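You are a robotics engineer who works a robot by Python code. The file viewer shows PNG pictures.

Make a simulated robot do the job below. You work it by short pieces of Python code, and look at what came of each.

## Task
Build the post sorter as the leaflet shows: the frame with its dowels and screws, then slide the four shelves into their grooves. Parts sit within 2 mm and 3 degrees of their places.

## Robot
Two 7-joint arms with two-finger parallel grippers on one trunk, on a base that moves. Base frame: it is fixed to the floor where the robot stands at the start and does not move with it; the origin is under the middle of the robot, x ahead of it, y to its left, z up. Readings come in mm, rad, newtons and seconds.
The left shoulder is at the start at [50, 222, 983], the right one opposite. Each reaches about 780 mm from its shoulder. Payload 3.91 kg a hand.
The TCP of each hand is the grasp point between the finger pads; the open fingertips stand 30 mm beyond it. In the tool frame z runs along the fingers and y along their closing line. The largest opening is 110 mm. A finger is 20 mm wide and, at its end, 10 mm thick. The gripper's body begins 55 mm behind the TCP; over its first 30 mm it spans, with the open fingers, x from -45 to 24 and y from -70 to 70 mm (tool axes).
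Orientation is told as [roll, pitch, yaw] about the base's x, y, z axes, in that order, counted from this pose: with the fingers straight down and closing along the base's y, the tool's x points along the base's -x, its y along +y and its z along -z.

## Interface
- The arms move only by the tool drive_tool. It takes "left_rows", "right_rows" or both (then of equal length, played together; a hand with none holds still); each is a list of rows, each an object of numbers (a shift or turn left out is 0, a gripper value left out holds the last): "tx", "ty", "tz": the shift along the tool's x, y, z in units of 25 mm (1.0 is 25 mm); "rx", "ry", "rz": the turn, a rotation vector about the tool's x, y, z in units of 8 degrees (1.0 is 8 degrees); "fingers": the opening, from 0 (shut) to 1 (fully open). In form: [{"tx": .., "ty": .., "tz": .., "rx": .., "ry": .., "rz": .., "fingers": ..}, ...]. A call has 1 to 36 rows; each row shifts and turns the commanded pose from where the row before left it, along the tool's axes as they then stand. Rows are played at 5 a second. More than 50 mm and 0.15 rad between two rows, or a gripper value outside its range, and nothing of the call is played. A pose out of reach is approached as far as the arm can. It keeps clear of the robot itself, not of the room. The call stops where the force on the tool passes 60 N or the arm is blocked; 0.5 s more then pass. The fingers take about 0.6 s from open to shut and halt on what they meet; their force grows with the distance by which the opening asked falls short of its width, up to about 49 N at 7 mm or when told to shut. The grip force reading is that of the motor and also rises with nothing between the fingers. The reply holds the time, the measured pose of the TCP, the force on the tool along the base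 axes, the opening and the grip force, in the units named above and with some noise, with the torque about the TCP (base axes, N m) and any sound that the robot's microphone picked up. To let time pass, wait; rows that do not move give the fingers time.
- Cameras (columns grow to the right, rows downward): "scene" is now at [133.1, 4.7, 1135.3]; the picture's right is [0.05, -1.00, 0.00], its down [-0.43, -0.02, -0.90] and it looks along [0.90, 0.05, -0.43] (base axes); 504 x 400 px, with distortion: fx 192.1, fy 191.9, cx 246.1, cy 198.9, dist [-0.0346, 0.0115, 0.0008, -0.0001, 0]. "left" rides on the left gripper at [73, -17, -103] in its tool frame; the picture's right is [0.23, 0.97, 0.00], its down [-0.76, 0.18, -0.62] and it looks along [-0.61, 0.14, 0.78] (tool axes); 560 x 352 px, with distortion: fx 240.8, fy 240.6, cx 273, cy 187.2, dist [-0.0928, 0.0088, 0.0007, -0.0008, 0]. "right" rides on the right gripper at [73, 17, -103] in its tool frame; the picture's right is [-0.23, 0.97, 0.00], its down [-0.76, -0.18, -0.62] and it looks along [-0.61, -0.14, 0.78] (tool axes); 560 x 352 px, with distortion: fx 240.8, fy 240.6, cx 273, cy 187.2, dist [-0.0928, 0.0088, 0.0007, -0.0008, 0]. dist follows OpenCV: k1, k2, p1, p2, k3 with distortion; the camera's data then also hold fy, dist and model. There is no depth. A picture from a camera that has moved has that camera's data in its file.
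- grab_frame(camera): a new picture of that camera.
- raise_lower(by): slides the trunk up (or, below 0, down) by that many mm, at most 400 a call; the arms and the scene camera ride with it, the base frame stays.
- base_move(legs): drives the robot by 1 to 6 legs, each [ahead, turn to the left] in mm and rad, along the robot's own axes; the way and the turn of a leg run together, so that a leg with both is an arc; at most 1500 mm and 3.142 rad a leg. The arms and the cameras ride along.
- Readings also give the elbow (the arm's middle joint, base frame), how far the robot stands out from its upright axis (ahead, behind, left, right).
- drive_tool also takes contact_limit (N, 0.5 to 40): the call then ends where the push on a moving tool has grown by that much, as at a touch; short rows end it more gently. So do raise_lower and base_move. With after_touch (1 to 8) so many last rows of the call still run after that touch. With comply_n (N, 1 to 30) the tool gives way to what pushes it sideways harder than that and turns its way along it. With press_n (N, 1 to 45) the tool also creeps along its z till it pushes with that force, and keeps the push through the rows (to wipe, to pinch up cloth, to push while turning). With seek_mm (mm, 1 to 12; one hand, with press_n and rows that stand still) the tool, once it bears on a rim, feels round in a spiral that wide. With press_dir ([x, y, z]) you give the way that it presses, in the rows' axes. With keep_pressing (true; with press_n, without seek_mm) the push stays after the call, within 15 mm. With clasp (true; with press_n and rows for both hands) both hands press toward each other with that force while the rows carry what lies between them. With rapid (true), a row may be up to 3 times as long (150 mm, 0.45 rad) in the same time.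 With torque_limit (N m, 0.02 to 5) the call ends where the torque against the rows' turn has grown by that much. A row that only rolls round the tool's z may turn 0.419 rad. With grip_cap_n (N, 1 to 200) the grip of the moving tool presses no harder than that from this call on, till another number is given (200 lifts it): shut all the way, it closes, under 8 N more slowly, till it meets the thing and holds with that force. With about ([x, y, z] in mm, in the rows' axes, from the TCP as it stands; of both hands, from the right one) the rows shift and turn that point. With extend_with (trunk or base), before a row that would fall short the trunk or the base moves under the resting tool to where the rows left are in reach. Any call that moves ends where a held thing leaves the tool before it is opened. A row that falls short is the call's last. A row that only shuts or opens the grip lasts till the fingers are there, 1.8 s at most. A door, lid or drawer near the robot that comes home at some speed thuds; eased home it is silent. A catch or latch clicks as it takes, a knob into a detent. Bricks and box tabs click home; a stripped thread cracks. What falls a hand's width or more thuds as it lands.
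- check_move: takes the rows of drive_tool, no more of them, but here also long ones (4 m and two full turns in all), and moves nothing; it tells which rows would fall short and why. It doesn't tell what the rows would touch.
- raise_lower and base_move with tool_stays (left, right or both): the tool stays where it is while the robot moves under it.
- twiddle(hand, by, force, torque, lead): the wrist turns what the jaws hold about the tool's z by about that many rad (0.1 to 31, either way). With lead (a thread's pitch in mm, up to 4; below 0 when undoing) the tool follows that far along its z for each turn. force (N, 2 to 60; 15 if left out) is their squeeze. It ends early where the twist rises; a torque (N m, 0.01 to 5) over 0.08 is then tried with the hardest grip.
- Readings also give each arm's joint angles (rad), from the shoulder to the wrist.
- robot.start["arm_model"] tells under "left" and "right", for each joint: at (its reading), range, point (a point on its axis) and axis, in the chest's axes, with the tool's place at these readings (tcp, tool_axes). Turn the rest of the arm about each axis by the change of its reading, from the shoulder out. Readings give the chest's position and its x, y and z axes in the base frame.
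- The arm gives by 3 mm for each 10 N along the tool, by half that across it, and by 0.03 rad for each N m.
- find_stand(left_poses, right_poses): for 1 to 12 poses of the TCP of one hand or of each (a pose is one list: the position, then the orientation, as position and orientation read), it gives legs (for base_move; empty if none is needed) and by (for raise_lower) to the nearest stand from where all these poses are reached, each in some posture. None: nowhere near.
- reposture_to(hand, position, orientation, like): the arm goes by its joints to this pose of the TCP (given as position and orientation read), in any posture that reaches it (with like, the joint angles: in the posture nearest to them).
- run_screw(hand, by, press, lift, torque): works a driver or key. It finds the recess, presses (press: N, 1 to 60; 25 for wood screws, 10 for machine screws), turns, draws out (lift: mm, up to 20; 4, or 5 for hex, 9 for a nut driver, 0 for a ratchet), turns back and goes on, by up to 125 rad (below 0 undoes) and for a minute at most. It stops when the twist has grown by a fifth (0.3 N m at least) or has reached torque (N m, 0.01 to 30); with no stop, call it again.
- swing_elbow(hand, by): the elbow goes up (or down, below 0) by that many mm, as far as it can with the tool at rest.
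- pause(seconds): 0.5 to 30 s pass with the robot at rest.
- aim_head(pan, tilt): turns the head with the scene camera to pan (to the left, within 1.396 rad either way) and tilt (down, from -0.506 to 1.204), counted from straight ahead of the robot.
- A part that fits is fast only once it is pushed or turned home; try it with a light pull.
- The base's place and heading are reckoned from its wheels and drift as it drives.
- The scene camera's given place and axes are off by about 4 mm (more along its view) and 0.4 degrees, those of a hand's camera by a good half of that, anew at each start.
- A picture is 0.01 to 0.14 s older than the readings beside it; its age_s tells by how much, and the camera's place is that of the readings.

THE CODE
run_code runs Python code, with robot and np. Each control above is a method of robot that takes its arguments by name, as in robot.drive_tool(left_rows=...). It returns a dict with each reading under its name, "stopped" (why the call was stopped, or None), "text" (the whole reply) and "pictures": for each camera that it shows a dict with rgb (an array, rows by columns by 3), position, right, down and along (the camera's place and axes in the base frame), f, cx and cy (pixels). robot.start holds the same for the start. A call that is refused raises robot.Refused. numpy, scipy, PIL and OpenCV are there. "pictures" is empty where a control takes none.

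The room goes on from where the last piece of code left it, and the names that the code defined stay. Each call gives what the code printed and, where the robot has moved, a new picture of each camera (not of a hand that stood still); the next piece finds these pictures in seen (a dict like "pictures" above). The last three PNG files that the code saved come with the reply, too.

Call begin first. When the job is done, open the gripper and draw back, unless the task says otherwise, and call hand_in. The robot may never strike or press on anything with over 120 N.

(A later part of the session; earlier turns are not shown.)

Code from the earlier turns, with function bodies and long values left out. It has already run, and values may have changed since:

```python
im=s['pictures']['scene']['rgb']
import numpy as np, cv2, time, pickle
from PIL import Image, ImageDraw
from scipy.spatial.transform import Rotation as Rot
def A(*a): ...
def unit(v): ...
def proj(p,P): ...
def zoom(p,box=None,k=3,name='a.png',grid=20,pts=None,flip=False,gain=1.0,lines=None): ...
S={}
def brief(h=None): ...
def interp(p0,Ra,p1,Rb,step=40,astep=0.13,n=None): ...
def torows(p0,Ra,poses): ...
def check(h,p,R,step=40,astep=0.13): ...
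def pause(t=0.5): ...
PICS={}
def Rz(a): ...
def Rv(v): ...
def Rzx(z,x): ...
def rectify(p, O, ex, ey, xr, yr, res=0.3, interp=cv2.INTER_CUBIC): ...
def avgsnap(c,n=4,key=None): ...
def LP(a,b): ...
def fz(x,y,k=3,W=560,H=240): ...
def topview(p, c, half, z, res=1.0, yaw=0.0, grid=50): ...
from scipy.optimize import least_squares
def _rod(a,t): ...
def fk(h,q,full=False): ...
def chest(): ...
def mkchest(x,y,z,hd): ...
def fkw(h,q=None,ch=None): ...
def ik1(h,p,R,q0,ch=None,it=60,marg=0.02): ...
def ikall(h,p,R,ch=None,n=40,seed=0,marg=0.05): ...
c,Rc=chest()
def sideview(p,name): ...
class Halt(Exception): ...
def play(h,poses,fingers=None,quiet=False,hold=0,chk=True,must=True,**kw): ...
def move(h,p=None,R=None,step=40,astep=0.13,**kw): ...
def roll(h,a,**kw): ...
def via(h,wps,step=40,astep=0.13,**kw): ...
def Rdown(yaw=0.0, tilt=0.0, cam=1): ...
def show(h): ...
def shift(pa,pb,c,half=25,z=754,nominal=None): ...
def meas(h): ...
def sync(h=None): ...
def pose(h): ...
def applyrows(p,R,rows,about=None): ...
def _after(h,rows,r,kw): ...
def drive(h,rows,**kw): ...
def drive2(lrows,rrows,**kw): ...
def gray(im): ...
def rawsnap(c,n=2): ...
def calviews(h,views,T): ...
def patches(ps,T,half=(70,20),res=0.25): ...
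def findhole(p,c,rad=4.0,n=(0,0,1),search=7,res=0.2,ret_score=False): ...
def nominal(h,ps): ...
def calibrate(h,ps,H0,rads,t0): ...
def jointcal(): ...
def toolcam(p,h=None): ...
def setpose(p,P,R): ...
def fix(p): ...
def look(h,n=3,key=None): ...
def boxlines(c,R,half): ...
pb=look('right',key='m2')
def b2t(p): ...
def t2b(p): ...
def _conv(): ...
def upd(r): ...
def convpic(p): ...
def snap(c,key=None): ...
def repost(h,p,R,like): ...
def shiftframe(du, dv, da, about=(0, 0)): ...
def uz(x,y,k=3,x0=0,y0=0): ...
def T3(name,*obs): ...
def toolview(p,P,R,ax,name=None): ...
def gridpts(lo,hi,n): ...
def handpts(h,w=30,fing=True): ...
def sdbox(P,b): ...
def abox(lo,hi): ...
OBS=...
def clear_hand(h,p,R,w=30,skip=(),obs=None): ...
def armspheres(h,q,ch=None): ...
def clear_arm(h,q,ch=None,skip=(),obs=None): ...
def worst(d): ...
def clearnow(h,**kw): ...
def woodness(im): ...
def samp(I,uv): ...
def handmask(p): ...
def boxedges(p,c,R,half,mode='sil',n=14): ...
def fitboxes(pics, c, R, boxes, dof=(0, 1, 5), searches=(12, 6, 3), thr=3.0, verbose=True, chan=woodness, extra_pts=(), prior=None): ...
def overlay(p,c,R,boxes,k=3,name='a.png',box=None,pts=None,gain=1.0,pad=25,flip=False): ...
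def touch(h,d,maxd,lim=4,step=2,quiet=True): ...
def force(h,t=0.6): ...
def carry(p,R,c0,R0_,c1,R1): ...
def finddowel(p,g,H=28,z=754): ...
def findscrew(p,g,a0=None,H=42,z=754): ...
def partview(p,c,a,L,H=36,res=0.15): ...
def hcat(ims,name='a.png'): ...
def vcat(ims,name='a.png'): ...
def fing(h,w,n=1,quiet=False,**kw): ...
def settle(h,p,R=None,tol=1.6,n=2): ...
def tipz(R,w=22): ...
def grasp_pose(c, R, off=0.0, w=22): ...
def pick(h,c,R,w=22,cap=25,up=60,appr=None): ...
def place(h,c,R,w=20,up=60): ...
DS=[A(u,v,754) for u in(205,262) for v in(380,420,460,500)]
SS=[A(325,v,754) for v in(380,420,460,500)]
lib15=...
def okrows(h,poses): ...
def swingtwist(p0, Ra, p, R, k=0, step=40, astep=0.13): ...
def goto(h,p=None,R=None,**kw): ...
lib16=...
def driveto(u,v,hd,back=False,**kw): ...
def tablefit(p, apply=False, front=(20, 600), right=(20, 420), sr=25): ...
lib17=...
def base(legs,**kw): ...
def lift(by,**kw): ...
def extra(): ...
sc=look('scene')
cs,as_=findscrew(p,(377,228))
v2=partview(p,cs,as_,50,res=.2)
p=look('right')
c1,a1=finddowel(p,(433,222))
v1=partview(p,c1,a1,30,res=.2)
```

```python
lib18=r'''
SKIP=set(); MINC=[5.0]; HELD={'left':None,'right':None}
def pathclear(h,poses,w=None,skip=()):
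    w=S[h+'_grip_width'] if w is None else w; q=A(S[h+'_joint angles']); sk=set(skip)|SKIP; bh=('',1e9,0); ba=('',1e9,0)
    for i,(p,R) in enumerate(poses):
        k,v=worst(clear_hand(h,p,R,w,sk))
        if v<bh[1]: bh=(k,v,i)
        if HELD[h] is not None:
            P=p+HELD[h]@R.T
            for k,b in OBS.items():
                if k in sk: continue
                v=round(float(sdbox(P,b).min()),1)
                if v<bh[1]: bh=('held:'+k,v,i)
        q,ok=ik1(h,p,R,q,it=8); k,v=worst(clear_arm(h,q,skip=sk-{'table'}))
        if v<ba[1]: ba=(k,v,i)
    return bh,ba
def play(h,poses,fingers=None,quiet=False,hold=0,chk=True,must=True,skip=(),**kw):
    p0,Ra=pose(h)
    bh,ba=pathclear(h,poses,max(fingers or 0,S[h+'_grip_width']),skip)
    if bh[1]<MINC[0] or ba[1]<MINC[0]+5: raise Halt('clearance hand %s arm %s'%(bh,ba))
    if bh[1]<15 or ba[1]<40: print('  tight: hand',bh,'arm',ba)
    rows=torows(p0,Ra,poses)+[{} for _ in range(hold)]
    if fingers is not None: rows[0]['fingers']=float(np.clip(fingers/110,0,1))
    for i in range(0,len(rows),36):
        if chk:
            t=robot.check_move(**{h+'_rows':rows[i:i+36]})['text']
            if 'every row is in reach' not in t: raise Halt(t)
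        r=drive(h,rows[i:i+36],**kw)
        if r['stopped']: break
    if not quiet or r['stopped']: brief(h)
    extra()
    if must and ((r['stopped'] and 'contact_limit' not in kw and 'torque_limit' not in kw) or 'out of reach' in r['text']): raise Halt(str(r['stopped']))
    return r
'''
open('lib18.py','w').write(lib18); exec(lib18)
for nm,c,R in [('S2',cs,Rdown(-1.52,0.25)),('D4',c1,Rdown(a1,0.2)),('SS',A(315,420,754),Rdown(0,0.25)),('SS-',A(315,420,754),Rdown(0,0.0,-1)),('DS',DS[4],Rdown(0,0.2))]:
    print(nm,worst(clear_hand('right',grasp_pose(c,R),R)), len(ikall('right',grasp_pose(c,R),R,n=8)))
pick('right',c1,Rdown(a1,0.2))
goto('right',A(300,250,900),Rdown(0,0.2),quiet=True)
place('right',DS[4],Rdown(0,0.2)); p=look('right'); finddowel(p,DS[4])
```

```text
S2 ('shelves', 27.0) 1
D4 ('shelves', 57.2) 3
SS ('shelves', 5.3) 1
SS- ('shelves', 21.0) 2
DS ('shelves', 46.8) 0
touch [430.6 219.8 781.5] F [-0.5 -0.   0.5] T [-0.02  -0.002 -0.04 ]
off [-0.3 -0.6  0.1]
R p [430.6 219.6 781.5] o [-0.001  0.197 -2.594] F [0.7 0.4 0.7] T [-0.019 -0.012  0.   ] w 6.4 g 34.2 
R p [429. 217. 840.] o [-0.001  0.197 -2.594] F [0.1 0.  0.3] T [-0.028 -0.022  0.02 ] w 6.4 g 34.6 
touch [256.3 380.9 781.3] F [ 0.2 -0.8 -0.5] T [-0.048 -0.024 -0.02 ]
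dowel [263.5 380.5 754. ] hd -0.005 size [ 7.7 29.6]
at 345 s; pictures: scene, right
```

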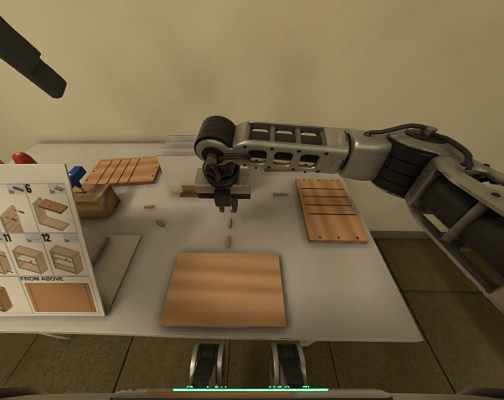

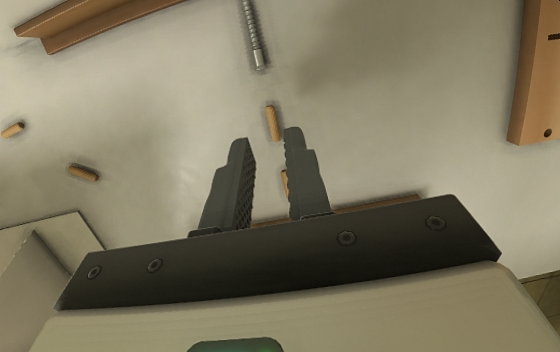

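```python
DS=[A(u,v,754) for u in(203,250) for v in(380,420,460,500)]; SS=[A(325,380,754)]+[A(305,v,754) for v in(420,460,500)]
goto('right',A(330,228,880),Rdown(0,0.25),quiet=True); p=look('right'); cs,as_=findscrew(p,(379,229),1.62)
Rg=Rdown(as_-np.pi,0.3)
goto('right',A(379,238,850),Rg); clearnow('right')
pick('right',cs+A(0,3,0),Rg)
move('right',A(270,238,900),quiet=True); goto('right',A(270,400,870),Rdown(0,0.3),quiet=True)
place('right',SS[1],Rdown(0,0.3)); move('right',A(250,400,880),quiet=True); p=look('right'); findscrew(p,SS[1],0)
goto('right',A(120,120,980),Rdown(0,0.3))
move('left',A(180,480,1100),Rdown(0,0.35)); move('left',A(230,490,930),Rdown(0.0,0.35)); clearnow('left')
p=look('left'); c2,a2=finddowel(p,(259,579)); c3,a3=finddowel(p,(320,632))
```

```text
screw [381.  230.5 754. ] hd 1.68
R p [379.1 237.6 852. ] o [0.003 0.303 1.678] F [ 0.6 -0.6  0.4] T [0.038 0.023 0.01 ] w 20.1 g 0.1 
right hand ('shelves', 31.4) arm ('shelves', 105.4) elbow [ 177.   83. 1029.] [1.468, 0.157, -1.473, 1.033, -1.92, 1.799, 2.327]
touch [380.9 239.  781.2] F [-0.8  0.4  0. ] T [ 0.028  0.022 -0.01 ]
off [ 0.5  0.4 -0.4]
R p [380.8 239.  781.3] o [-0.001  0.303  1.677] F [-0.3  0.9 -0.2] T [ 0.012 -0.019 -0.05 ] w 5.8 g 25.1 
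R p [380.7 241.2 841.1] o [-0.001  0.303  1.677] F [-0.7 -0.5  0.8] T [-0.012  0.019 -0.03 ] w 5.6 g 25.8 
touch [299.4 418.6 781.1] F [-0.5 -0.6  0.6] T [0.03  0.002 0.02 ]
screw [309.5 417.5 754. ] hd -0.06
Traceback (most recent call last):
  File "code50", line 8, in <module>
    goto('right',A(120,120,980),Rdown(0,0.3))
    ~~~~^^^^^^^^^^^^^^^^^^^^^^^^^^^^^^^^^^^^^
Halt: right hand would fall short: row 9 (row 9: joint 4 at its end (1 is at the shoulder); short by 13.0 mm and 0.0 rad; the last pose is in reach with the trunk moved by -50.0 mm; with extend_with the robot looks for a place from which the rows are in reach)
at 368 s; pictures: scene, right
```

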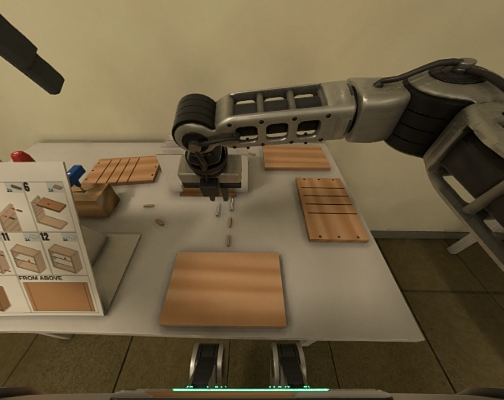

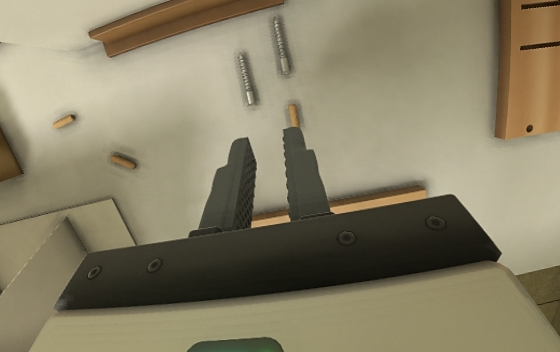

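```python
goto('right',A(200,150,1000),Rdown(0,0.1),quiet=True)
goto('right',A(60,200,900),Rdown(0,-0.35)); pa=look('right')
goto('right',A(-20,0,900),Rdown(-0.8,-0.35)); pb=look('right')
hcat([zoom(pa,(60,60,460,230),k=2,name=None,gain=1.5),zoom(pb,(60,60,460,230),k=2,name=None,gain=1.5)])
c,Rc=chest(); print(c)
im=rectify(pa,c-Rc[:,0]*34,Rc[:,1],A(0,0,-1),(-300,300),(100,700),1.0); I=Image.fromarray(np.clip(im*1.5,0,255).astype(np.uint8)); D=ImageDraw.Draw(I)
for g in range(-300,300,50): D.line([(g+300,0),(g+300,600)],fill=(0,255,255) if g==0 else (90,90,90)); D.text((g+302,2),str(g),fill=(255,0,0))
for g in range(100,700,50): D.text((2,g-100),str(-g),fill=(255,0,0))
I.save('b.png')
```

```text
R p [ 58.8 201.9 902.8] o [-0.005 -0.357  3.141] F [ 0.1  0.6 -0.5] T [-0.034  0.048 -0.03 ] w 19.8 g 0.0 
Traceback (most recent call last):
  File "code51", line 3, in <module>
    goto('right',A(-20,0,900),Rdown(-0.8,-0.35)); pb=look('right')
    ~~~~^^^^^^^^^^^^^^^^^^^^^^^^^^^^^^^^^^^^^^^^
Halt: right hand would fall short: row 3, 4, 5 (row 3: joint 4 at its end (1 is at the shoulder); short by 28.0 mm and 0.105 rad; the last pose is in reach with the trunk moved by -50.0 mm; with extend_with the robot looks for a place from which the rows are in reach)
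at 372 s; pictures: scene, right
```

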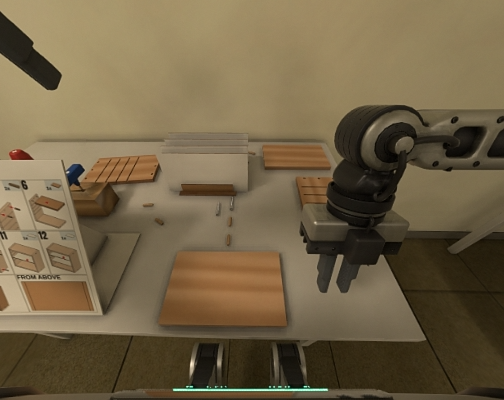

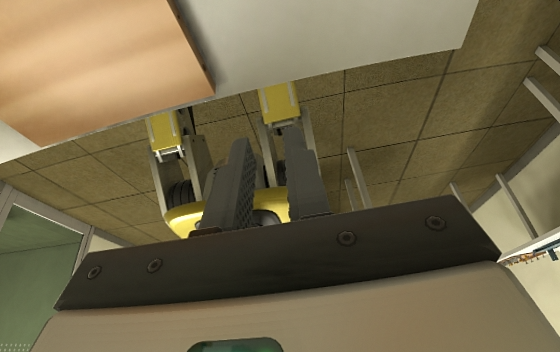

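```python
fing('right',110); pa=look('right')
c,Rc=chest(); print(c)
im=rectify(pa,c-Rc[:,0]*34,-Rc[:,1],A(0,0,-1),(-300,300),(100,700),1.0); I=Image.fromarray(np.clip(im*1.5,0,255).astype(np.uint8)); D=ImageDraw.Draw(I)
for g in range(-300,300,50): D.line([(g+300,0),(g+300,600)],fill=(0,255,255) if g==0 else (90,90,90)); D.text((g+302,2),str(g),fill=(255,0,0))
for g in range(100,700,50): D.text((2,g-100),str(-g),fill=(255,0,0))
I.save('b.png')
```

```text
R p [ 58.5 201.9 902.7] o [-0.005 -0.355 -3.14 ] F [ 0.2 -0.5 -0.2] T [-0.012  0.019  0.01 ] w 110.2 g 0.0 
[-174.3  325.1 1050.8]
at 374 s; pictures: scene, right, b.png
```

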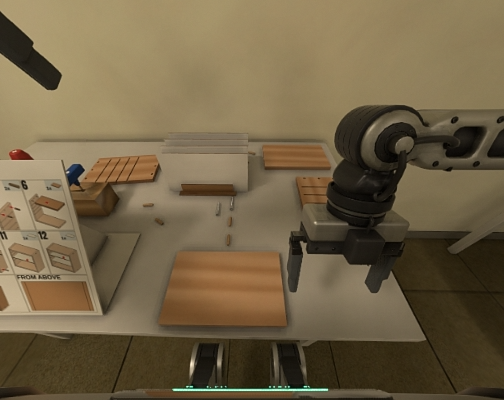

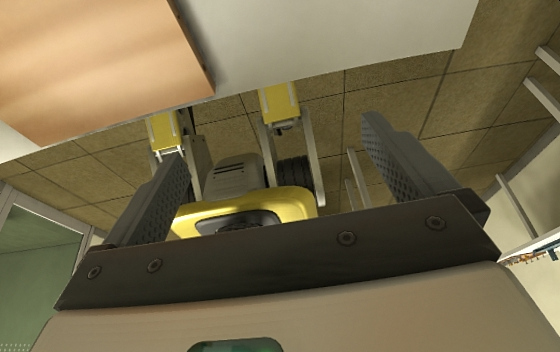

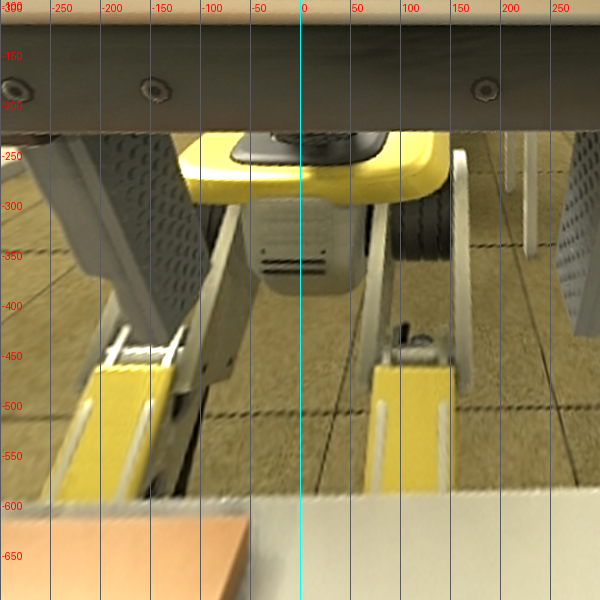

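```python
far=dict(D2=(259,579,0.87),D3=(320,632,1.64),D5=(608,322,1.25),D6=(550,345,0.82),D7=(572,475,0.03),D8=(654,562,1.38),S3=(567,620,0.1),S4=(557,532,1.4))
def bestpick(h,c,a,ch,q0,tilts=np.arange(-0.9,0.91,0.15),leans=(0,),top=1):
    out=[]
    for cam in(1,-1):
        for t in tilts:
          for ln in leans:
            R=Rv(ln*A(np.cos(a),np.sin(a),0))@Rdown(a,t,cam); p=grasp_pose(A(c[0],c[1],754),R)
            k,v=worst(clear_hand(h,p,R,22))
            if v<4: continue
            for j7 in(0,2,-2):
                q1=A(q0); q1[6]=j7
                q,ok=ik1(h,p,R,q1,ch,it=30,marg=0.08)
                if ok: break
            if not ok: continue
            k2,v2=worst(clear_arm(h,q,ch)); out.append((min(v,v2,40)+5*min(q[3],0.8),cam,round(t,2),ln,k,v,k2,v2,q.round(2)))
    out.sort(key=lambda o:-o[0]); return out[:top]
t0=time.time()
for v,hd,z in[(450,1.1,1030),(520,1.1,1030)]:
    ch=mkchest(-190,v,z,hd); print('stand',v,hd,z,fkw('right',np.zeros(7),ch)[2][1])
    for k,(x,y,a) in far.items(): print(k,bestpick('right',(x,y),a,ch,[0.8,1.0,-0.9,1.0,-1.5,1.5,0]))
print(time.time()-t0)
```

```text
stand 450 1.1 1030 [  30.706  393.771 1030.   ]
D2 [(44.0, 1, np.float64(-0.3), 0, 'shelves', 42.2, 'shelves', 43.1, array([ 0.81,  1.28, -0.92,  1.95, -1.56,  1.76,  0.85]))]
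D3 [(31.3, 1, np.float64(0.0), 0, 'shelves', 27.3, 'shelves', 43.5, array([ 0.86,  1.27, -0.94,  1.87, -1.77,  1.58, -0.01]))]
D5 [(np.float64(42.61476473366975), -1, np.float64(0.45), 0, 'shelves', 47.7, 'shelves', 73.7, array([-0.01,  1.61, -0.72,  0.52, -0.42,  1.19,  1.66]))]
D6 [(np.float64(13.83769141594856), 1, np.float64(-0.45), 0, 'rack', 12.5, 'shelves', 26.1, array([ 1.14,  1.17, -0.93,  0.27, -2.12,  1.83, -0.68]))]
D7 [(27.5, 1, np.float64(0.0), 0, 'shelves', 23.5, 'shelves', 35.0, array([ 0.89,  1.31, -0.81,  0.84, -1.76,  1.53,  0.54]))]
D8 []
S3 [(np.float64(28.528250767725865), -1, np.float64(0.0), 0, 'shelves', 27.0, 'shelves', 38.6, array([ 1.35,  0.83, -1.11,  0.31, -1.89,  1.52, -2.69]))]
S4 []
stand 520 1.1 1030 [  30.706  463.771 1030.   ]
D2 [(44.0, 1, np.float64(-0.3), 0, 'shelves', 42.2, 'shelves', 72.5, array([ 0.64,  1.58, -0.89,  2.12, -1.49,  1.57,  0.77]))]
D3 [(31.3, 1, np.float64(0.0), 0, 'shelves', 27.3, 'shelves', 64.2, array([ 0.68,  1.56, -0.89,  2.04, -1.67,  1.39, -0.05]))]
D5 []
D6 [(np.float64(9.106113663776412), 1, np.float64(-0.3), 0, 'shelves', 6.0, 'shelves', 39.3, array([ 0.54,  1.5 , -0.73,  0.62, -1.63,  1.65, -0.63]))]
D7 [(27.5, 1, np.float64(0.0), 0, 'shelves', 23.5, 'shelves', 42.3, array([ 0.62,  1.49, -0.74,  0.9 , -1.55,  1.44,  0.45]))]
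D8 []
S3 [(np.float64(30.624125128424733), -1, np.float64(0.0), 0, 'shelves', 27.0, 'shelves', 33.2, array([ 1.15,  1.14, -1.03,  0.72, -1.8 ,  1.55, -2.6 ]))]
S4 []
14.37940263748169
at 374 s; pictures: none, as the robot has not moved
```

```python
ch=mkchest(-186,470,1030,1.2); print(fkw('right',np.zeros(7),ch)[2][1])
for k in('D5','D6','D8','S4'):
    x,y,a=far[k]
    print(k,'along',bestpick('right',(x,y),a,ch,[0.8,1.0,-0.9,1.0,-1.5,1.5,0],leans=(0,0.12,-0.12)))
    print(k,'ends',bestpick('right',(x,y),a-np.pi/2,ch,[0.8,1.0,-0.9,1.0,-1.5,1.5,0],tilts=np.arange(-0.3,0.71,0.1),top=2))
via('right',[(A(150,100,950),Rdown(0,0.1)),(A(60,-130,1030),Rdown(-0.7,0.3))]); clearnow('right')
move('left',A(60,600,1150),Rdown(0,0.3)); clearnow('left'); print(S['stands out'])
```

```text
[  39.217  436.086 1030.   ]
D5 along [(np.float64(43.17113473144982), -1, np.float64(-0.3), -0.12, 'shelves', 40.6, 'shelves', 47.0, array([ 0.02,  1.59, -0.48,  0.63, -1.5 ,  1.38,  2.19]))]
D5 ends [(37.6, 1, np.float64(0.2), 0, 'shelves', 33.6, 'shelves', 53.4, array([ 0.34,  1.84, -1.27,  0.93, -0.84,  0.91,  0.51])), (np.float64(33.61809993012883), 1, np.float64(0.1), 0, 'wall', 30.0, 'shelves', 57.1, array([ 0.32,  1.74, -1.18,  0.72, -0.82,  1.1 ,  0.4 ]))]
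D6 along [(np.float64(14.958876390428745), 1, np.float64(-0.45), 0, 'rack', 12.5, 'shelves', 28.9, array([ 0.62,  1.43, -0.71,  0.49, -1.81,  1.79, -0.62]))]
D6 ends [(np.float64(22.6059177086714), 1, np.float64(-0.3), 0, 'shelves', 19.9, 'shelves', 52.1, array([ 0.26,  1.67, -1.18,  0.54, -0.5 ,  1.47,  0.65])), (np.float64(19.26963837585287), 1, np.float64(-0.2), 0, 'shelves', 15.5, 'shelves', 57.2, array([ 0.27,  1.77, -1.25,  0.75, -0.51,  1.29,  0.71]))]
D8 along [(np.float64(25.487862000422957), -1, np.float64(0.45), -0.12, 'wall', 23.4, 'shelves', 25.6, array([ 0.94,  1.27, -0.76,  0.42, -1.45,  1.2 ,  1.93]))]
D8 ends [(np.float64(22.872181646294692), 1, np.float64(0.4), 0, 'wall', 19.1, 'shelves', 23.7, array([ 0.9 ,  1.25, -0.78,  0.75, -2.12,  1.26,  0.88])), (21.5, 1, np.float64(0.5), 0, 'wall', 33.7, 'shelves', 17.5, array([ 0.79,  1.31, -0.78,  0.91, -2.16,  1.2 ,  1.02]))]
S4 along [(np.float64(12.53411059096617), 1, np.float64(-0.3), 0.12, 'shelves', 9.9, 'shelves', 32.1, array([ 1.14,  1.16, -0.98,  0.53, -1.98,  1.8 , -0.91]))]
S4 ends [(np.float64(26.93305368712173), 1, np.float64(-0.2), 0, 'shelves', 23.9, 'shelves', 34.0, array([ 0.94,  1.29, -0.78,  0.61, -1.69,  1.69,  0.63])), (19.1, 1, np.float64(-0.1), 0, 'shelves', 15.1, 'shelves', 38.9, array([ 0.76,  1.4 , -0.76,  0.85, -1.61,  1.57,  0.77]))]
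!! cmd off [ 0.6 -4.7  4.4]
R p [  60.6 -134.7 1034.4] o [0.003 0.304 2.448] F [-0.   0.6  0.1] T [-0.011  0.009  0.   ] w 110.2 g 0.0 
right hand ('table', 333.5) arm ('table', 258.0) elbow [-204. -181. 1050.] [1.737, 1.93, -1.009, 2.234, -1.431, 2.011, 0.988]
L p [  63.7  599.7 1149.7] o [ 0.004  0.299 -3.137] F [0.2 0.4 0.1] T [-0.028 -0.022 -0.04 ] w 110.0 g 0.0 
left hand ('leaf', 144.2) arm ('leaf', 221.4) elbow [ -75.  820. 1164.] [2.649, 1.21, -1.532, 2.159, -0.86, 2.009, 1.108]
[305.0, 293.0, 556.0, 570.0]
at 377 s; pictures: scene, right, left
```

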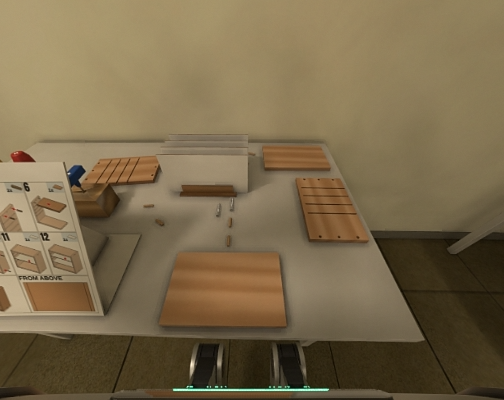

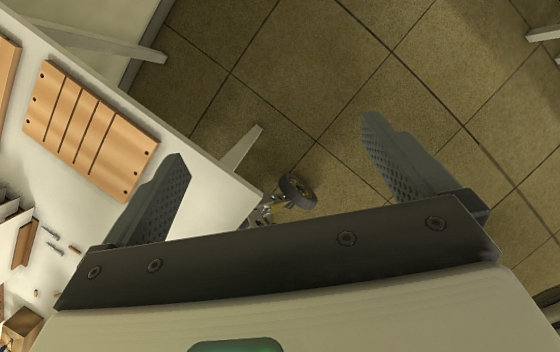

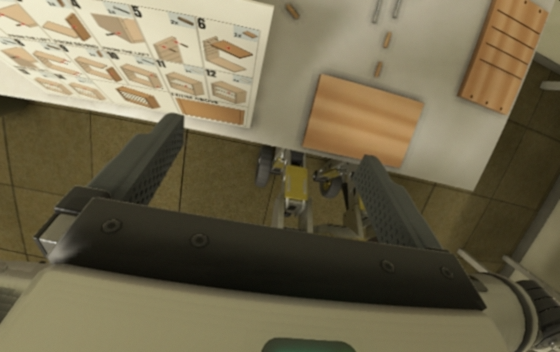

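```python
move('right',A(70,-150,1100),Rdown(-0.7,0.45))
base([[-16,0]])
driveto(-189,470,1.2)
upd(robot.aim_head(pan=-1.1,tilt=0.6)); sc=look('scene'); clearnow('right'); clearnow('left')
goto('right',A(380,250,1050),Rdown(0,0.4)); clearnow('right')
p=look('right'); tablefit(p); topview(p,(330,350),(370,380),750,0.7).save('a.png')
```

```text
R p [  70.2 -148.2 1099.3] o [-0.001  0.443  2.441] F [ 0.5 -0.1 -0.1] T [-0.028 -0.022  0.02 ] w 110.2 g 0.0 
base [-186.8    324.136    0.013] chest [-190.2  324.  1051.5]
base [-191.73   329.468    1.556] chest [-189.2  324.5 1053.9]
base [-187.661  475.127    1.559] chest [-187.8  475.4 1053.1]
base [-185.711  473.274    1.211] chest [-187.7  474.6 1053.1]
right hand ('leaf', 141.7) arm ('leaf', 150.2) elbow [ 277.  267. 1085.] [1.384, 1.901, -0.536, 2.121, -1.426, 2.005, 0.944]
left hand ('leafs', 456.6) arm ('table', 416.9) elbow [-615.  745. 1165.] [2.674, 1.206, -1.557, 2.152, -0.855, 2.009, 1.103]
R p [ 375.7  250.5 1049.9] o [-0.002  0.402 -3.138] F [-0.7  1.1  0. ] T [-0.04  -0.003 -0.04 ] w 110.2 g 0.0 
right hand ('shelves', 124.6) arm ('leaf', 149.5) elbow [ 119.  158. 1022.] [1.763, 2.569, -0.909, 1.918, -1.679, 1.986, 0.422]
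table corner seen at [ 0.  -4.3] turn -0.0144 n 0 7 med 0.12
at 394 s; pictures: scene, right, left, a.png
```

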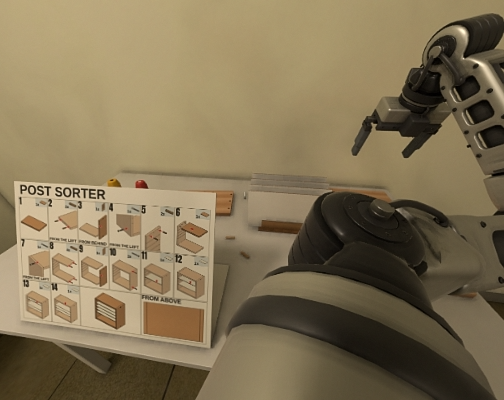

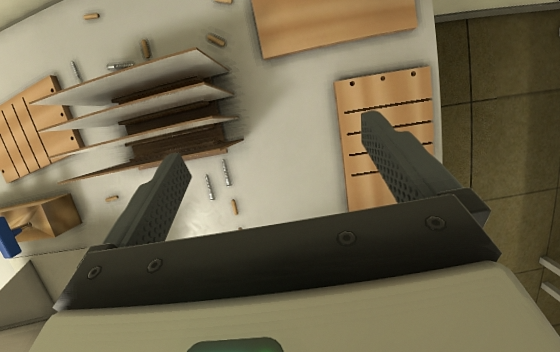

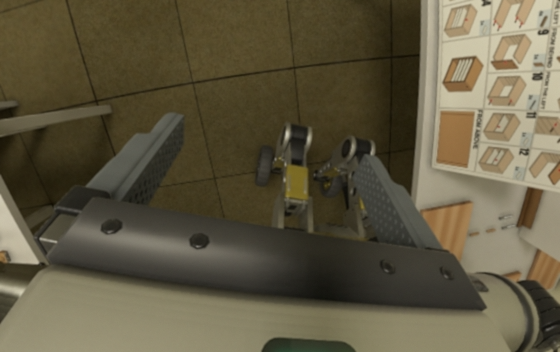

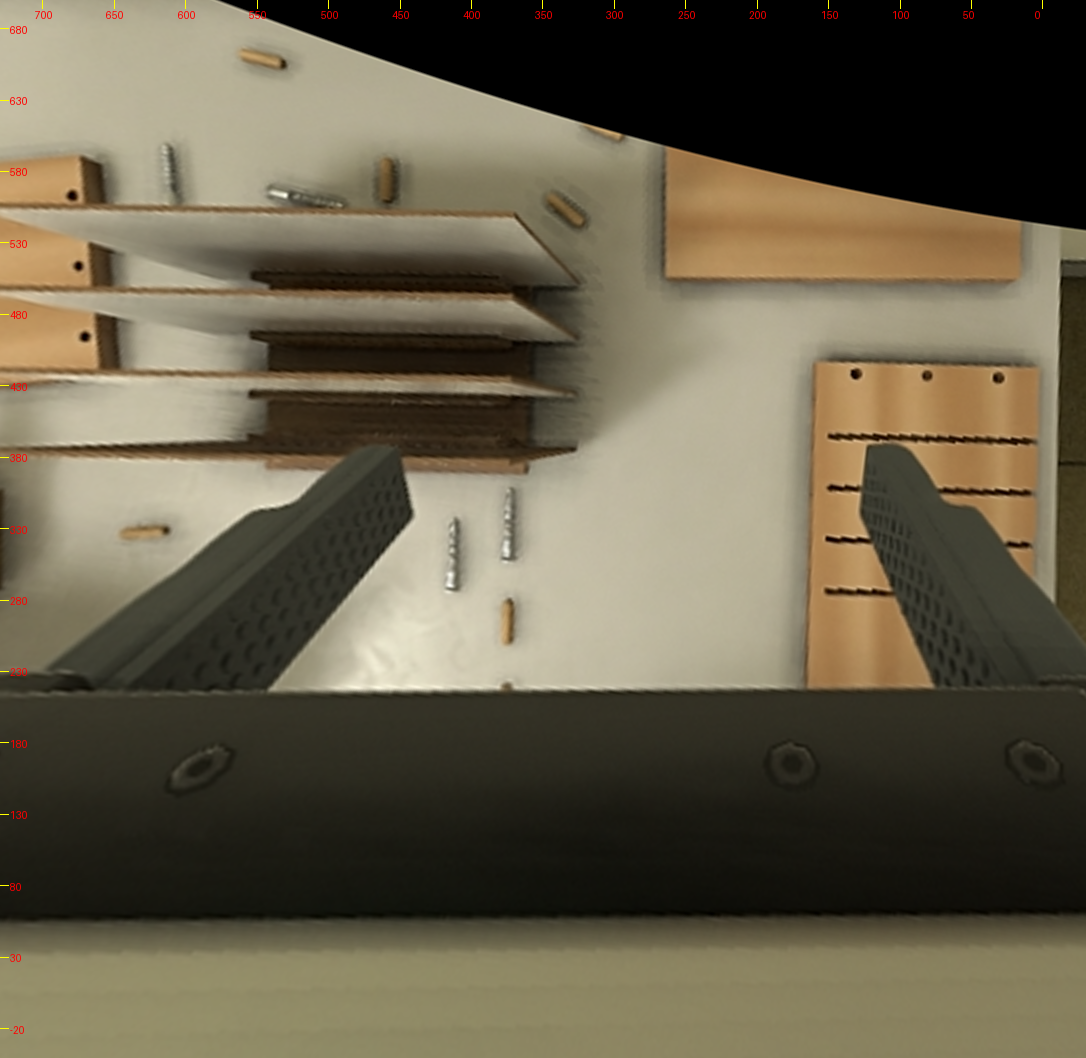

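```python
lib19=r'''
def rigid(P,Q):
    P=A(P)[:,:2];Q=A(Q)[:,:2]; mp,mq=P.mean(0),Q.mean(0); a=P-mp;b=Q-mq
    da=np.arctan2((a[:,0]*b[:,1]-a[:,1]*b[:,0]).sum(),(a*b).sum()); r=(a@Rz(da)[:2,:2].T)-b
    return mq-mp,da,mp,r
def anchor(seen_,known):
    d,da,mp,r=rigid(seen_,known); print('shift',d.round(1),'turn',round(da,4),'res',np.abs(r).max().round(1)); shiftframe(d[0],d[1],da,about=mp); print('base',S['robot x, y, heading'])
'''
open('lib19.py','w').write(lib19); exec(lib19)
o2t=lambda x,y: Rz(0.08)@(A(x,y,765)-A(648.5,-170,0))
HBs=np.array([o2t(*q) for q in[(870.8,-40.9),(866.5,-88.7),(862.1,-136.5),(1095.1,-61.3),(1090.8,-109.0),(1086.4,-156.8)]]); print(HBs)
HAs=A([[548.4,674.4,765],[501,668.7,765],[453.5,663.0,765]])
K=np.r_[HBs[3:],HAs]; Fd=[findhole(p,k+A(3,-11,0),search=12) for k in K]; print(Fd)
anchor(Fd,K)
move('right',A(560,440,1010),Rdown(0,0.3)); clearnow('right'); p=look('right',key='far')
topview(p,(590,470),(130,230),754,0.35,grid=20).save('a.png')
for k in('D5','D6','D7','D8'):
    try: c,a=finddowel(p,far[k][:2]); far[k]=(c[0],c[1],a)
    except Exception as e: print(k,e)
for k in('S3','S4'): c,a=findscrew(p,far[k][:2],far[k][2]); far[k]=(c[0],c[1],a)
```

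```text
[[211.272 146.452 765.   ]
 [210.806  98.461 765.   ]
 [210.24   50.463 765.   ]
 [436.485 144.042 765.   ]
 [436.011  96.151 765.   ]
 [435.445  48.152 765.   ]]
[array([437.3  , 134.713, 765.   ]), array([436.077,  86.628, 765.   ]), array([434.566,  38.602, 765.   ]), array([557.549, 663.737, 765.   ]), array([510.024, 659.531, 765.   ]), array([462.407, 655.151, 765.   ])]
shift [-4.5  9.3] turn 0.0156 res 1.3
base [-191.71   472.317    1.227]
R p [ 558.9  438.8 1007.7] o [-0.001  0.297 -3.141] F [-0.2 -0.1 -0.8] T [ 0.03   0.003 -0.01 ] w 110.2 g 0.0 
right hand ('wall', 93.8) arm ('leaf', 151.7) elbow [ 281.  287. 1085.] [1.258, 1.878, -0.922, 1.292, -1.759, 1.698, 0.627]
dowel [605.1 318.5 754. ] hd 1.173 size [ 9.  29.8]
dowel [547.3 343.9 754. ] hd 0.921 size [ 9.2 29.3]
dowel [565.7 468.6 754. ] hd -0.024 size [ 8.7 28.7]
dowel [649.5 556.3 754. ] hd 1.359 size [ 8.6 30. ]
screw [551. 616. 754.] hd 0.18
screw [550.5 528.  754. ] hd 1.28
at 396 s; pictures: scene, right, a.png
```

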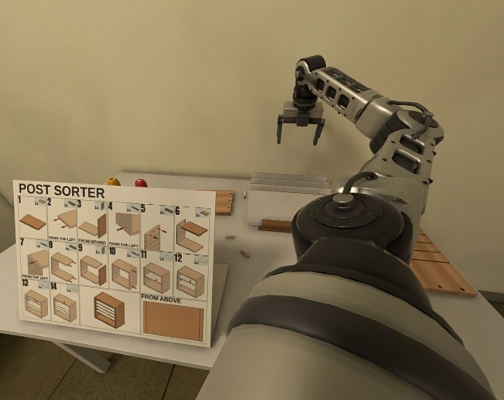

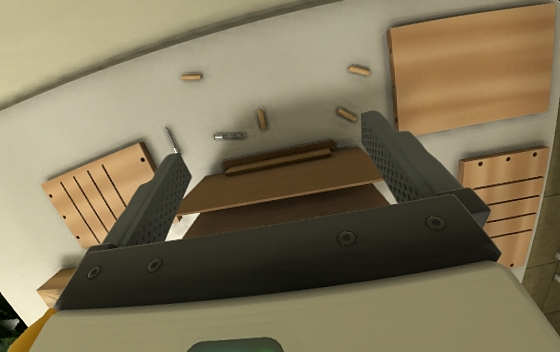

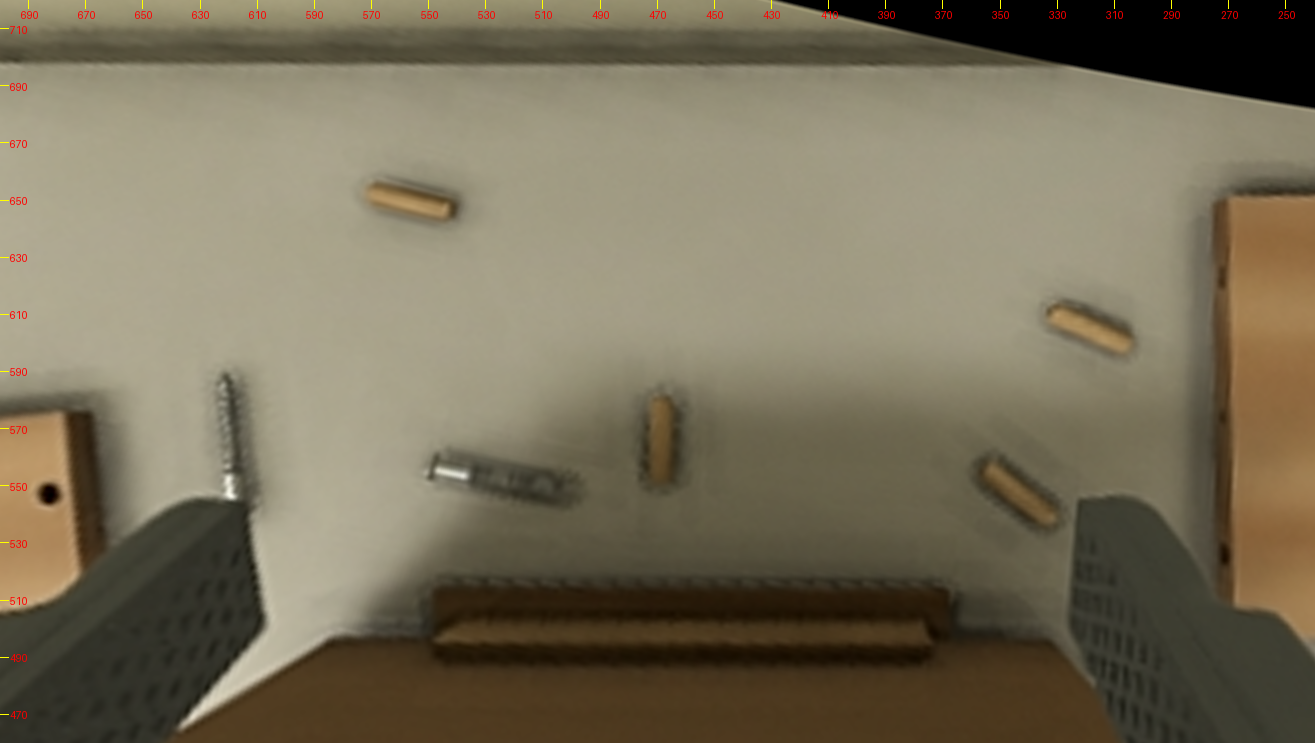

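```python
RD=[A(290,215,754),A(290,255,754),A(290,295,754),A(345,215,754)]; RS=[A(410,215,754),A(410,255,754)]
c=A(far['D7'][0]+2,far['D7'][1],754); R=Rdown(far['D7'][2],0)
move('right',A(c[0]+3,c[1],960),R,fingers=22); clearnow('right')
move('right',A(c[0]+3,c[1],860),R); clearnow('right')
p=look('right'); c,a=finddowel(p,c); c[0]+=3
pick('right',c,Rdown(a,0),up=170); clearnow('right')
print(check('right',A(345,215,950),Rdown(0,0)))
```

```text
R p [573.2 470.  960.2] o [0.002 0.    3.117] F [ 0.4 -0.1 -0.5] T [-0.022  0.018 -0.02 ] w 80.0 g 0.1 
right hand ('wall', 46.9) arm ('wall', 110.5) elbow [ 320.  366. 1061.] [1.215, 1.569, -0.763, 0.857, -1.883, 1.909, 0.487]
R p [571.9 468.3 863.3] o [0.    0.004 3.113] F [-0.3 -0.6  0.3] T [-0.017 -0.032  0.02 ] w 45.0 g 0.1 
right hand ('shelves', 32.8) arm ('wall', 111.4) elbow [ 313.  343. 1069.] [0.979, 1.669, -1.087, 0.946, -1.466, 1.515, 0.545]
dowel [566.7 468.1 754. ] hd -0.026 size [ 8.3 29.5]
touch [570.4 469.5 781. ] F [ 0.3 -0.6 -0.8] T [ 0.029  0.013 -0.01 ]
off [0.7 1.4 1. ]
R p [571.  471.  779.9] o [0.    0.004 3.113] F [-0.3 -0.1 -0.1] T [ 0.003 -0.03   0.02 ] w 6.3 g 35.7 
R p [574.  468.9 948.3] o [0.    0.004 3.113] F [-0.   0.1  0.1] T [0.04  0.004 0.03 ] w 6.3 g 35.8 
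right hand ('wall', 46.5) arm ('wall', 110.4) elbow [ 319.  358. 1064.] [1.073, 1.599, -0.717, 0.876, -1.796, 1.848, 0.506]
right hand would fall short: row 9 (row 9: joint 2, 6 at its end (1 is at the shoulder); short by 37.0 mm and 0.0 rad; another posture of the arm reaches the last pose; with extend_with the robot looks for a place from which the rows are in reach)
at 407 s; pictures: scene, right
```

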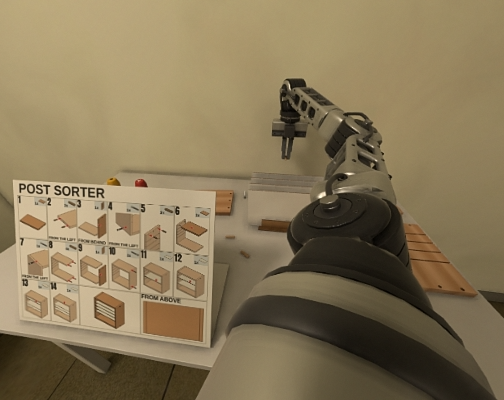

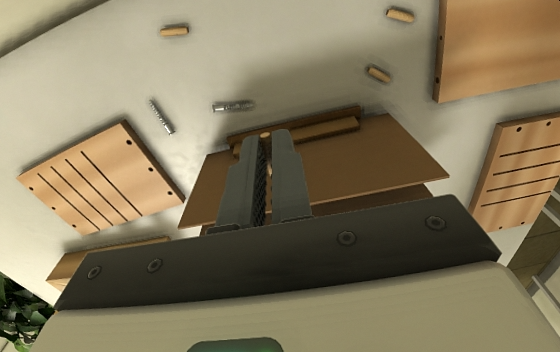

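```python
def pathposes(h,wps,step=40,astep=0.13):
    p0,Ra=pose(h); P=[]
    for p,R in wps:
        p=p0 if p is None else A(p); R=Ra if R is None else R
        P+=interp(p0,Ra,p,R,step,astep); p0,Ra=p,R
    return P
def chkvia(h,wps):
    P=pathposes(h,wps); print(len(P),pathclear(h,P),okrows(h,P[:36] if len(P)<=36 else pathposes(h,wps,80,0.15)[:36])[1][:230])
R=Rdown(0,0)
for tgt in RD+RS:
    chkvia('right',[(A(540,270,940),R),(A(500,250,850),R),(A(tgt[0],tgt[1],830),R),(A(tgt[0],tgt[1],782),R)])
```

```text
17 (('shelves', 27.9, 8), ('wall', 115.6, 0)) every row is in reach
17 (('shelves', 22.7, 12), ('shelves', 104.5, 16)) every row is in reach
17 (('shelves', -2.0, 12), ('shelves', 87.5, 16)) every row is in reach
16 (('shelves', 27.9, 8), ('shelves', 106.8, 15)) every row is in reach
14 (('shelves', 27.9, 8), ('shelves', 102.1, 13)) every row is in reach
14 (('shelves', 21.0, 11), ('shelves', 70.9, 13)) every row is in reach
at 407 s; pictures: scene
```

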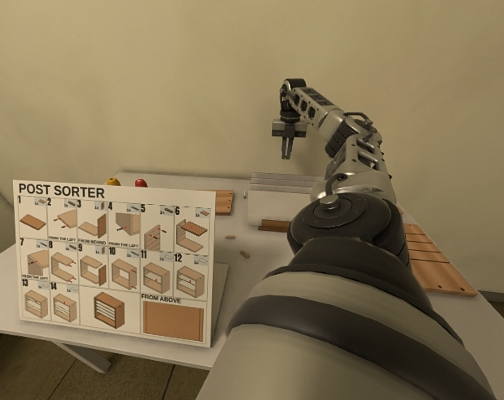

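```python
RD=[A(290,215,754),A(290,255,754),A(345,215,754),A(345,255,754)]
R=Rdown(0,0)
via('right',[(A(540,260,940),R),(A(500,240,850),R),(A(290,215,830),R)],quiet=True)
place('right',RD[0],R); p=look('right'); finddowel(p,RD[0])
via('right',[(A(500,240,850),R),(A(560,260,860),Rdown(0.3,0.1))]); p=look('right')
for k in('D5','D6'): c,a=finddowel(p,far[k][:2]); far[k]=(c[0],c[1],a)
ch=chest()
for k in('D5','D6'):
    x,y,a=far[k]
    print(k,'along',bestpick('right',(x,y),a,ch,S['right_joint angles'],leans=(0,0.1,-0.1),tilts=np.arange(-0.6,0.61,0.1),top=3))
    print(k,'ends',bestpick('right',(x,y),a-np.pi/2,ch,S['right_joint angles'],tilts=np.arange(-0.4,0.51,0.1),top=2))
```

```text
!! cmd off [ 4.1 -4.9  1.1]
touch [289.4 217.4 780. ] F [0.6 0.2 1. ] T [-0.01  -0.001  0.   ]
dowel [285. 217. 754.] hd -0.002 size [ 7.7 30.3]
R p [558.7 260.4 860.4] o [-0.003  0.103 -2.841] F [-0.1  0.3  0. ] T [-0.006 -0.041 -0.01 ] w 20.3 g 0.1 
dowel [604.9 318.5 754. ] hd 1.178 size [ 8.4 29.6]
dowel [547.  343.7 754. ] hd 0.935 size [ 9.4 29.4]
D5 along [(np.float64(41.56883976880273), 1, np.float64(-0.3), -0.1, 'shelves', 41.4, 'shelves', 41.0, array([ 0.44,  1.41, -0.5 ,  0.31, -1.88,  1.46, -1.07])), (np.float64(41.495665694020715), 1, np.float64(0.3), 0, 'shelves', 44.3, 'shelves', 55.9, array([ 0.68,  1.56, -2.19,  0.3 ,  0.24,  1.25, -1.59])), (np.float64(41.484049100942045), 1, np.float64(0.4), 0, 'shelves', 44.3, 'shelves', 56.1, array([ 0.67,  1.54, -2.49,  0.3 ,  0.67,  1.28, -1.7 ]))]
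D5 ends [(np.float64(38.36060251726941), 1, np.float64(0.1), 0, 'wall', 35.3, 'shelves', 59.1, array([-0.09,  1.7 , -1.08,  0.61, -0.47,  1.04,  0.33])), (35.0, 1, np.float64(0.2), 0, 'shelves', 31.0, 'shelves', 55.1, array([-0.14,  1.82, -1.19,  0.85, -0.36,  0.81,  0.36]))]
D6 along [(np.float64(10.541304608878665), -1, np.float64(-0.4), 0.1, 'shelves', 9.4, 'shelves', 34.5, array([ 0.63,  1.33, -0.39,  0.23, -2.11,  1.76,  2.2 ])), (np.float64(10.528588545715984), 1, np.float64(-0.4), 0.1, 'shelves', 9.4, 'shelves', 35.1, array([ 0.66,  1.35, -0.58,  0.23, -1.96,  1.74, -0.93])), (np.float64(9.83125594883903), 1, np.float64(-0.5), 0, 'shelves', 7.9, 'shelves', 25.4, array([ 0.48,  1.34, -0.39,  0.39, -2.1 ,  1.78, -0.79]))]
D6 ends [(np.float64(17.837530806433815), 1, np.float64(-0.3), 0, 'shelves', 16.8, 'shelves', 41.8, array([ 0.25,  1.48, -0.98,  0.21, -0.73,  1.61,  0.46])), (np.float64(15.006476668824842), 1, np.float64(-0.2), 0, 'shelves', 11.9, 'shelves', 57.2, array([-0.06,  1.71, -1.16,  0.62, -0.28,  1.3 ,  0.49]))]
at 420 s; pictures: scene, right
```

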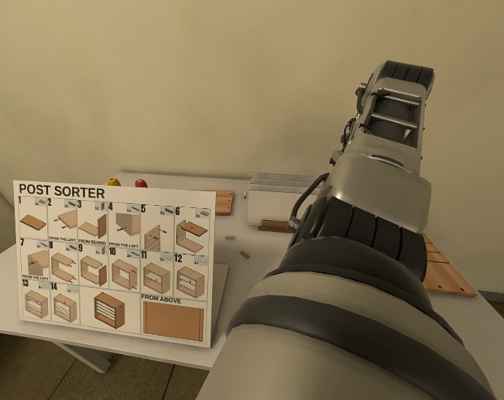

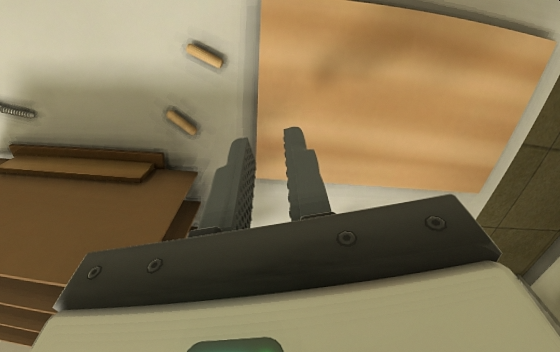

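```python
def fetch_ends(k,tilt,w=42,lift_=70,cap=20):
    x,y,a=far[k]; c=A(x,y,754); R=Rdown(a-np.pi/2,tilt); p=grasp_pose(c,R)
    fing('right',w,3,quiet=True); goto('right',p+A(0,0,lift_),R); clearnow('right')
    move('right',p+A(0,0,25),step=15); q=look('right'); c,a2=finddowel(q,c)
    pick('right',c,R,w=w,cap=cap,up=lift_); return R
R=fetch_ends('D5',0.15)
p=look('right'); zoom(p,(200,80,360,220),k=3,gain=1.3)
Rp=Rdown(-np.pi/2,0.15)
chkvia('right',[(A(520,230,850),Rdown(-0.8,0.15)),(A(345,220,830),Rp),(A(345,220,782),Rp)])
```

```text
R p [601.6 319.5 850.5] o [-0.004  0.15   2.748] F [0.1 0.2 0.5] T [ 0.002 -0.02  -0.02 ] w 42.1 g 0.1 
right hand ('wall', 41.4) arm ('wall', 106.4) elbow [ 308.  374. 1141.] [-0.213, 1.943, -1.223, 0.798, -0.157, 0.995, 0.244]
R p [601.2 321.  804.4] o [-0.006  0.149  2.753] F [ 0.7 -0.1 -0.3] T [-0.011  0.009  0.   ] w 42.1 g 0.2 
dowel [605.1 317.9 754. ] hd 1.172 size [ 8.4 29.3]
touch [602.1 319.5 782. ] F [-0.2 -0.2  0.3] T [ 0.    0.   -0.02]
off [0.8 0.1 0.8]
R p [602.  320.  782.2] o [-0.     0.151  2.753] F [-0.3  1.1  0.7] T [0.02  0.002 0.01 ] w 29.4 g 18.3 
R p [601.3 319.1 850.6] o [-0.     0.151  2.753] F [-0.2 -0.5  0.3] T [-0.01  -0.001 -0.01 ] w 29.4 g 18.9 
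12 (('shelves', 27.4, 1), ('shelves', 80.2, 11)) every row is in reach
at 431 s; pictures: scene, right, a.png
```

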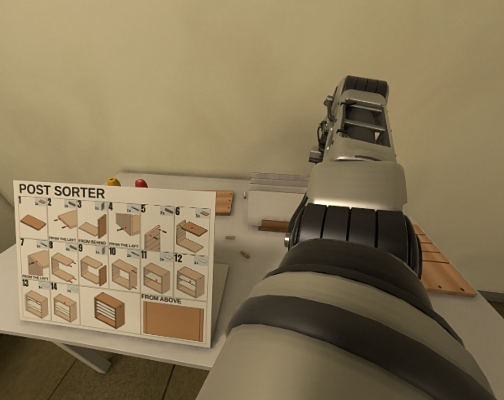

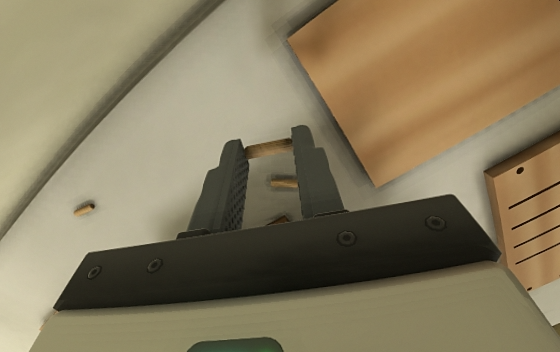

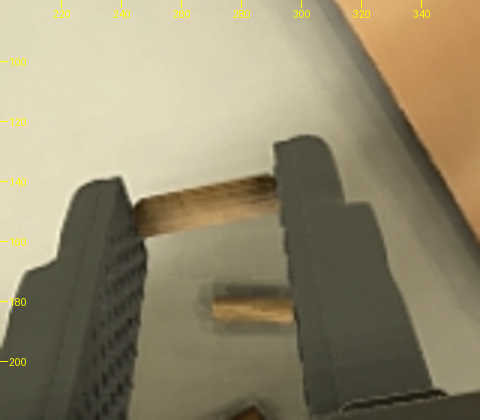

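```python
via('right',[(A(520,230,850),Rdown(-0.8,0.15)),(A(345,220,830),Rp)],quiet=True)
place('right',RD[2],Rp,w=40); p=look('right'); finddowel(p,RD[2])
x,y,a=far['D6']; R=Rdown(a-np.pi/2,-0.2); pg=grasp_pose(A(x,y,754),R)
wps=[(A(520,230,850),Rdown(-0.8,0.0)),(A(570,300,830),R),(pg+A(4,-3,30),R),(pg,R)]
chkvia('right',wps)
```

```text
touch [345.3 220.7 781.4] F [-0.5 -0.8 -0.1] T [ 0.002 -0.02  -0.04 ]
dowel [345.5 215.6 754. ] hd -0.002 size [ 8.1 29.3]
13 (('shelves', 11.9, 12), ('shelves', 57.1, 12)) right hand would fall short: row 10 (row 10: the arm is stretched; short by 10.0 mm and 0.035 rad; another posture of the arm reaches the last pose; with extend_with the robot looks for a place from which the rows are in reach)
at 440 s; pictures: scene, right
```

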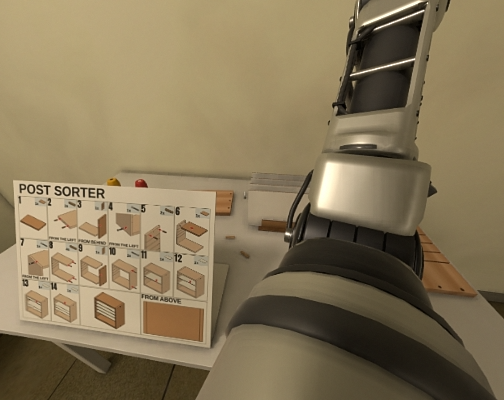

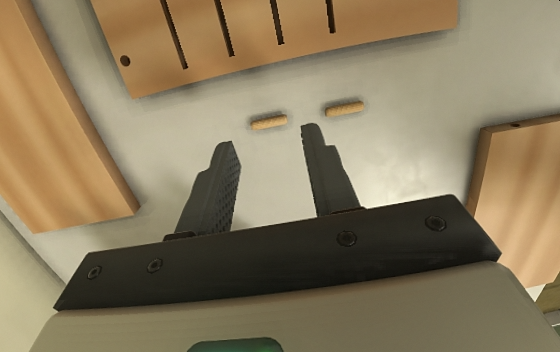

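```python
wps=[(A(500,230,850),Rdown(-0.8,0.0)),(A(545,305,830),Rdown(a-np.pi/2,-0.15)),(pg+A(0,-2,30),R),(pg,R)]
chkvia('right',wps)
fing('right',42,2,quiet=True)
via('right',wps[:2],step=25); clearnow('right')
q=look('right'); c,a2=finddowel(q,(x,y))
move('right',*wps[2],step=10,contact_limit=4); clearnow('right')
```

```text
12 (('shelves', 11.9, 10), ('shelves', 57.5, 11)) every row is in reach
  tight: hand ('shelves', 13.9, 9) arm ('shelves', 104.5, 10)
R p [546.1 305.1 830. ] o [ 0.007 -0.151  2.507] F [-0.3  0.2  0.6] T [-0.02  -0.002  0.03 ] w 42.0 g 0.1 
right hand ('shelves', 15.1) arm ('shelves', 104.8) elbow [ 308.  354. 1119.] [-0.024, 1.861, -1.41, 0.726, -0.089, 1.283, 0.382]
dowel [546.3 343.  754. ] hd 0.881 size [ 9.1 28.9]
  tight: hand ('shelves', 8.1, 1) arm ('shelves', 85.0, 3)
R p [552.7 338.1 812.7] o [-0.001 -0.196  2.505] F [1.  0.6 0.1] T [ 0.013 -0.029  0.02 ] w 42.0 g 0.1 
right hand ('shelves', 12.9) arm ('shelves', 85.6) elbow [ 314.  360. 1099.] [-0.093, 1.784, -1.196, 0.654, -0.204, 1.328, 0.468]
at 446 s; pictures: scene, right
```

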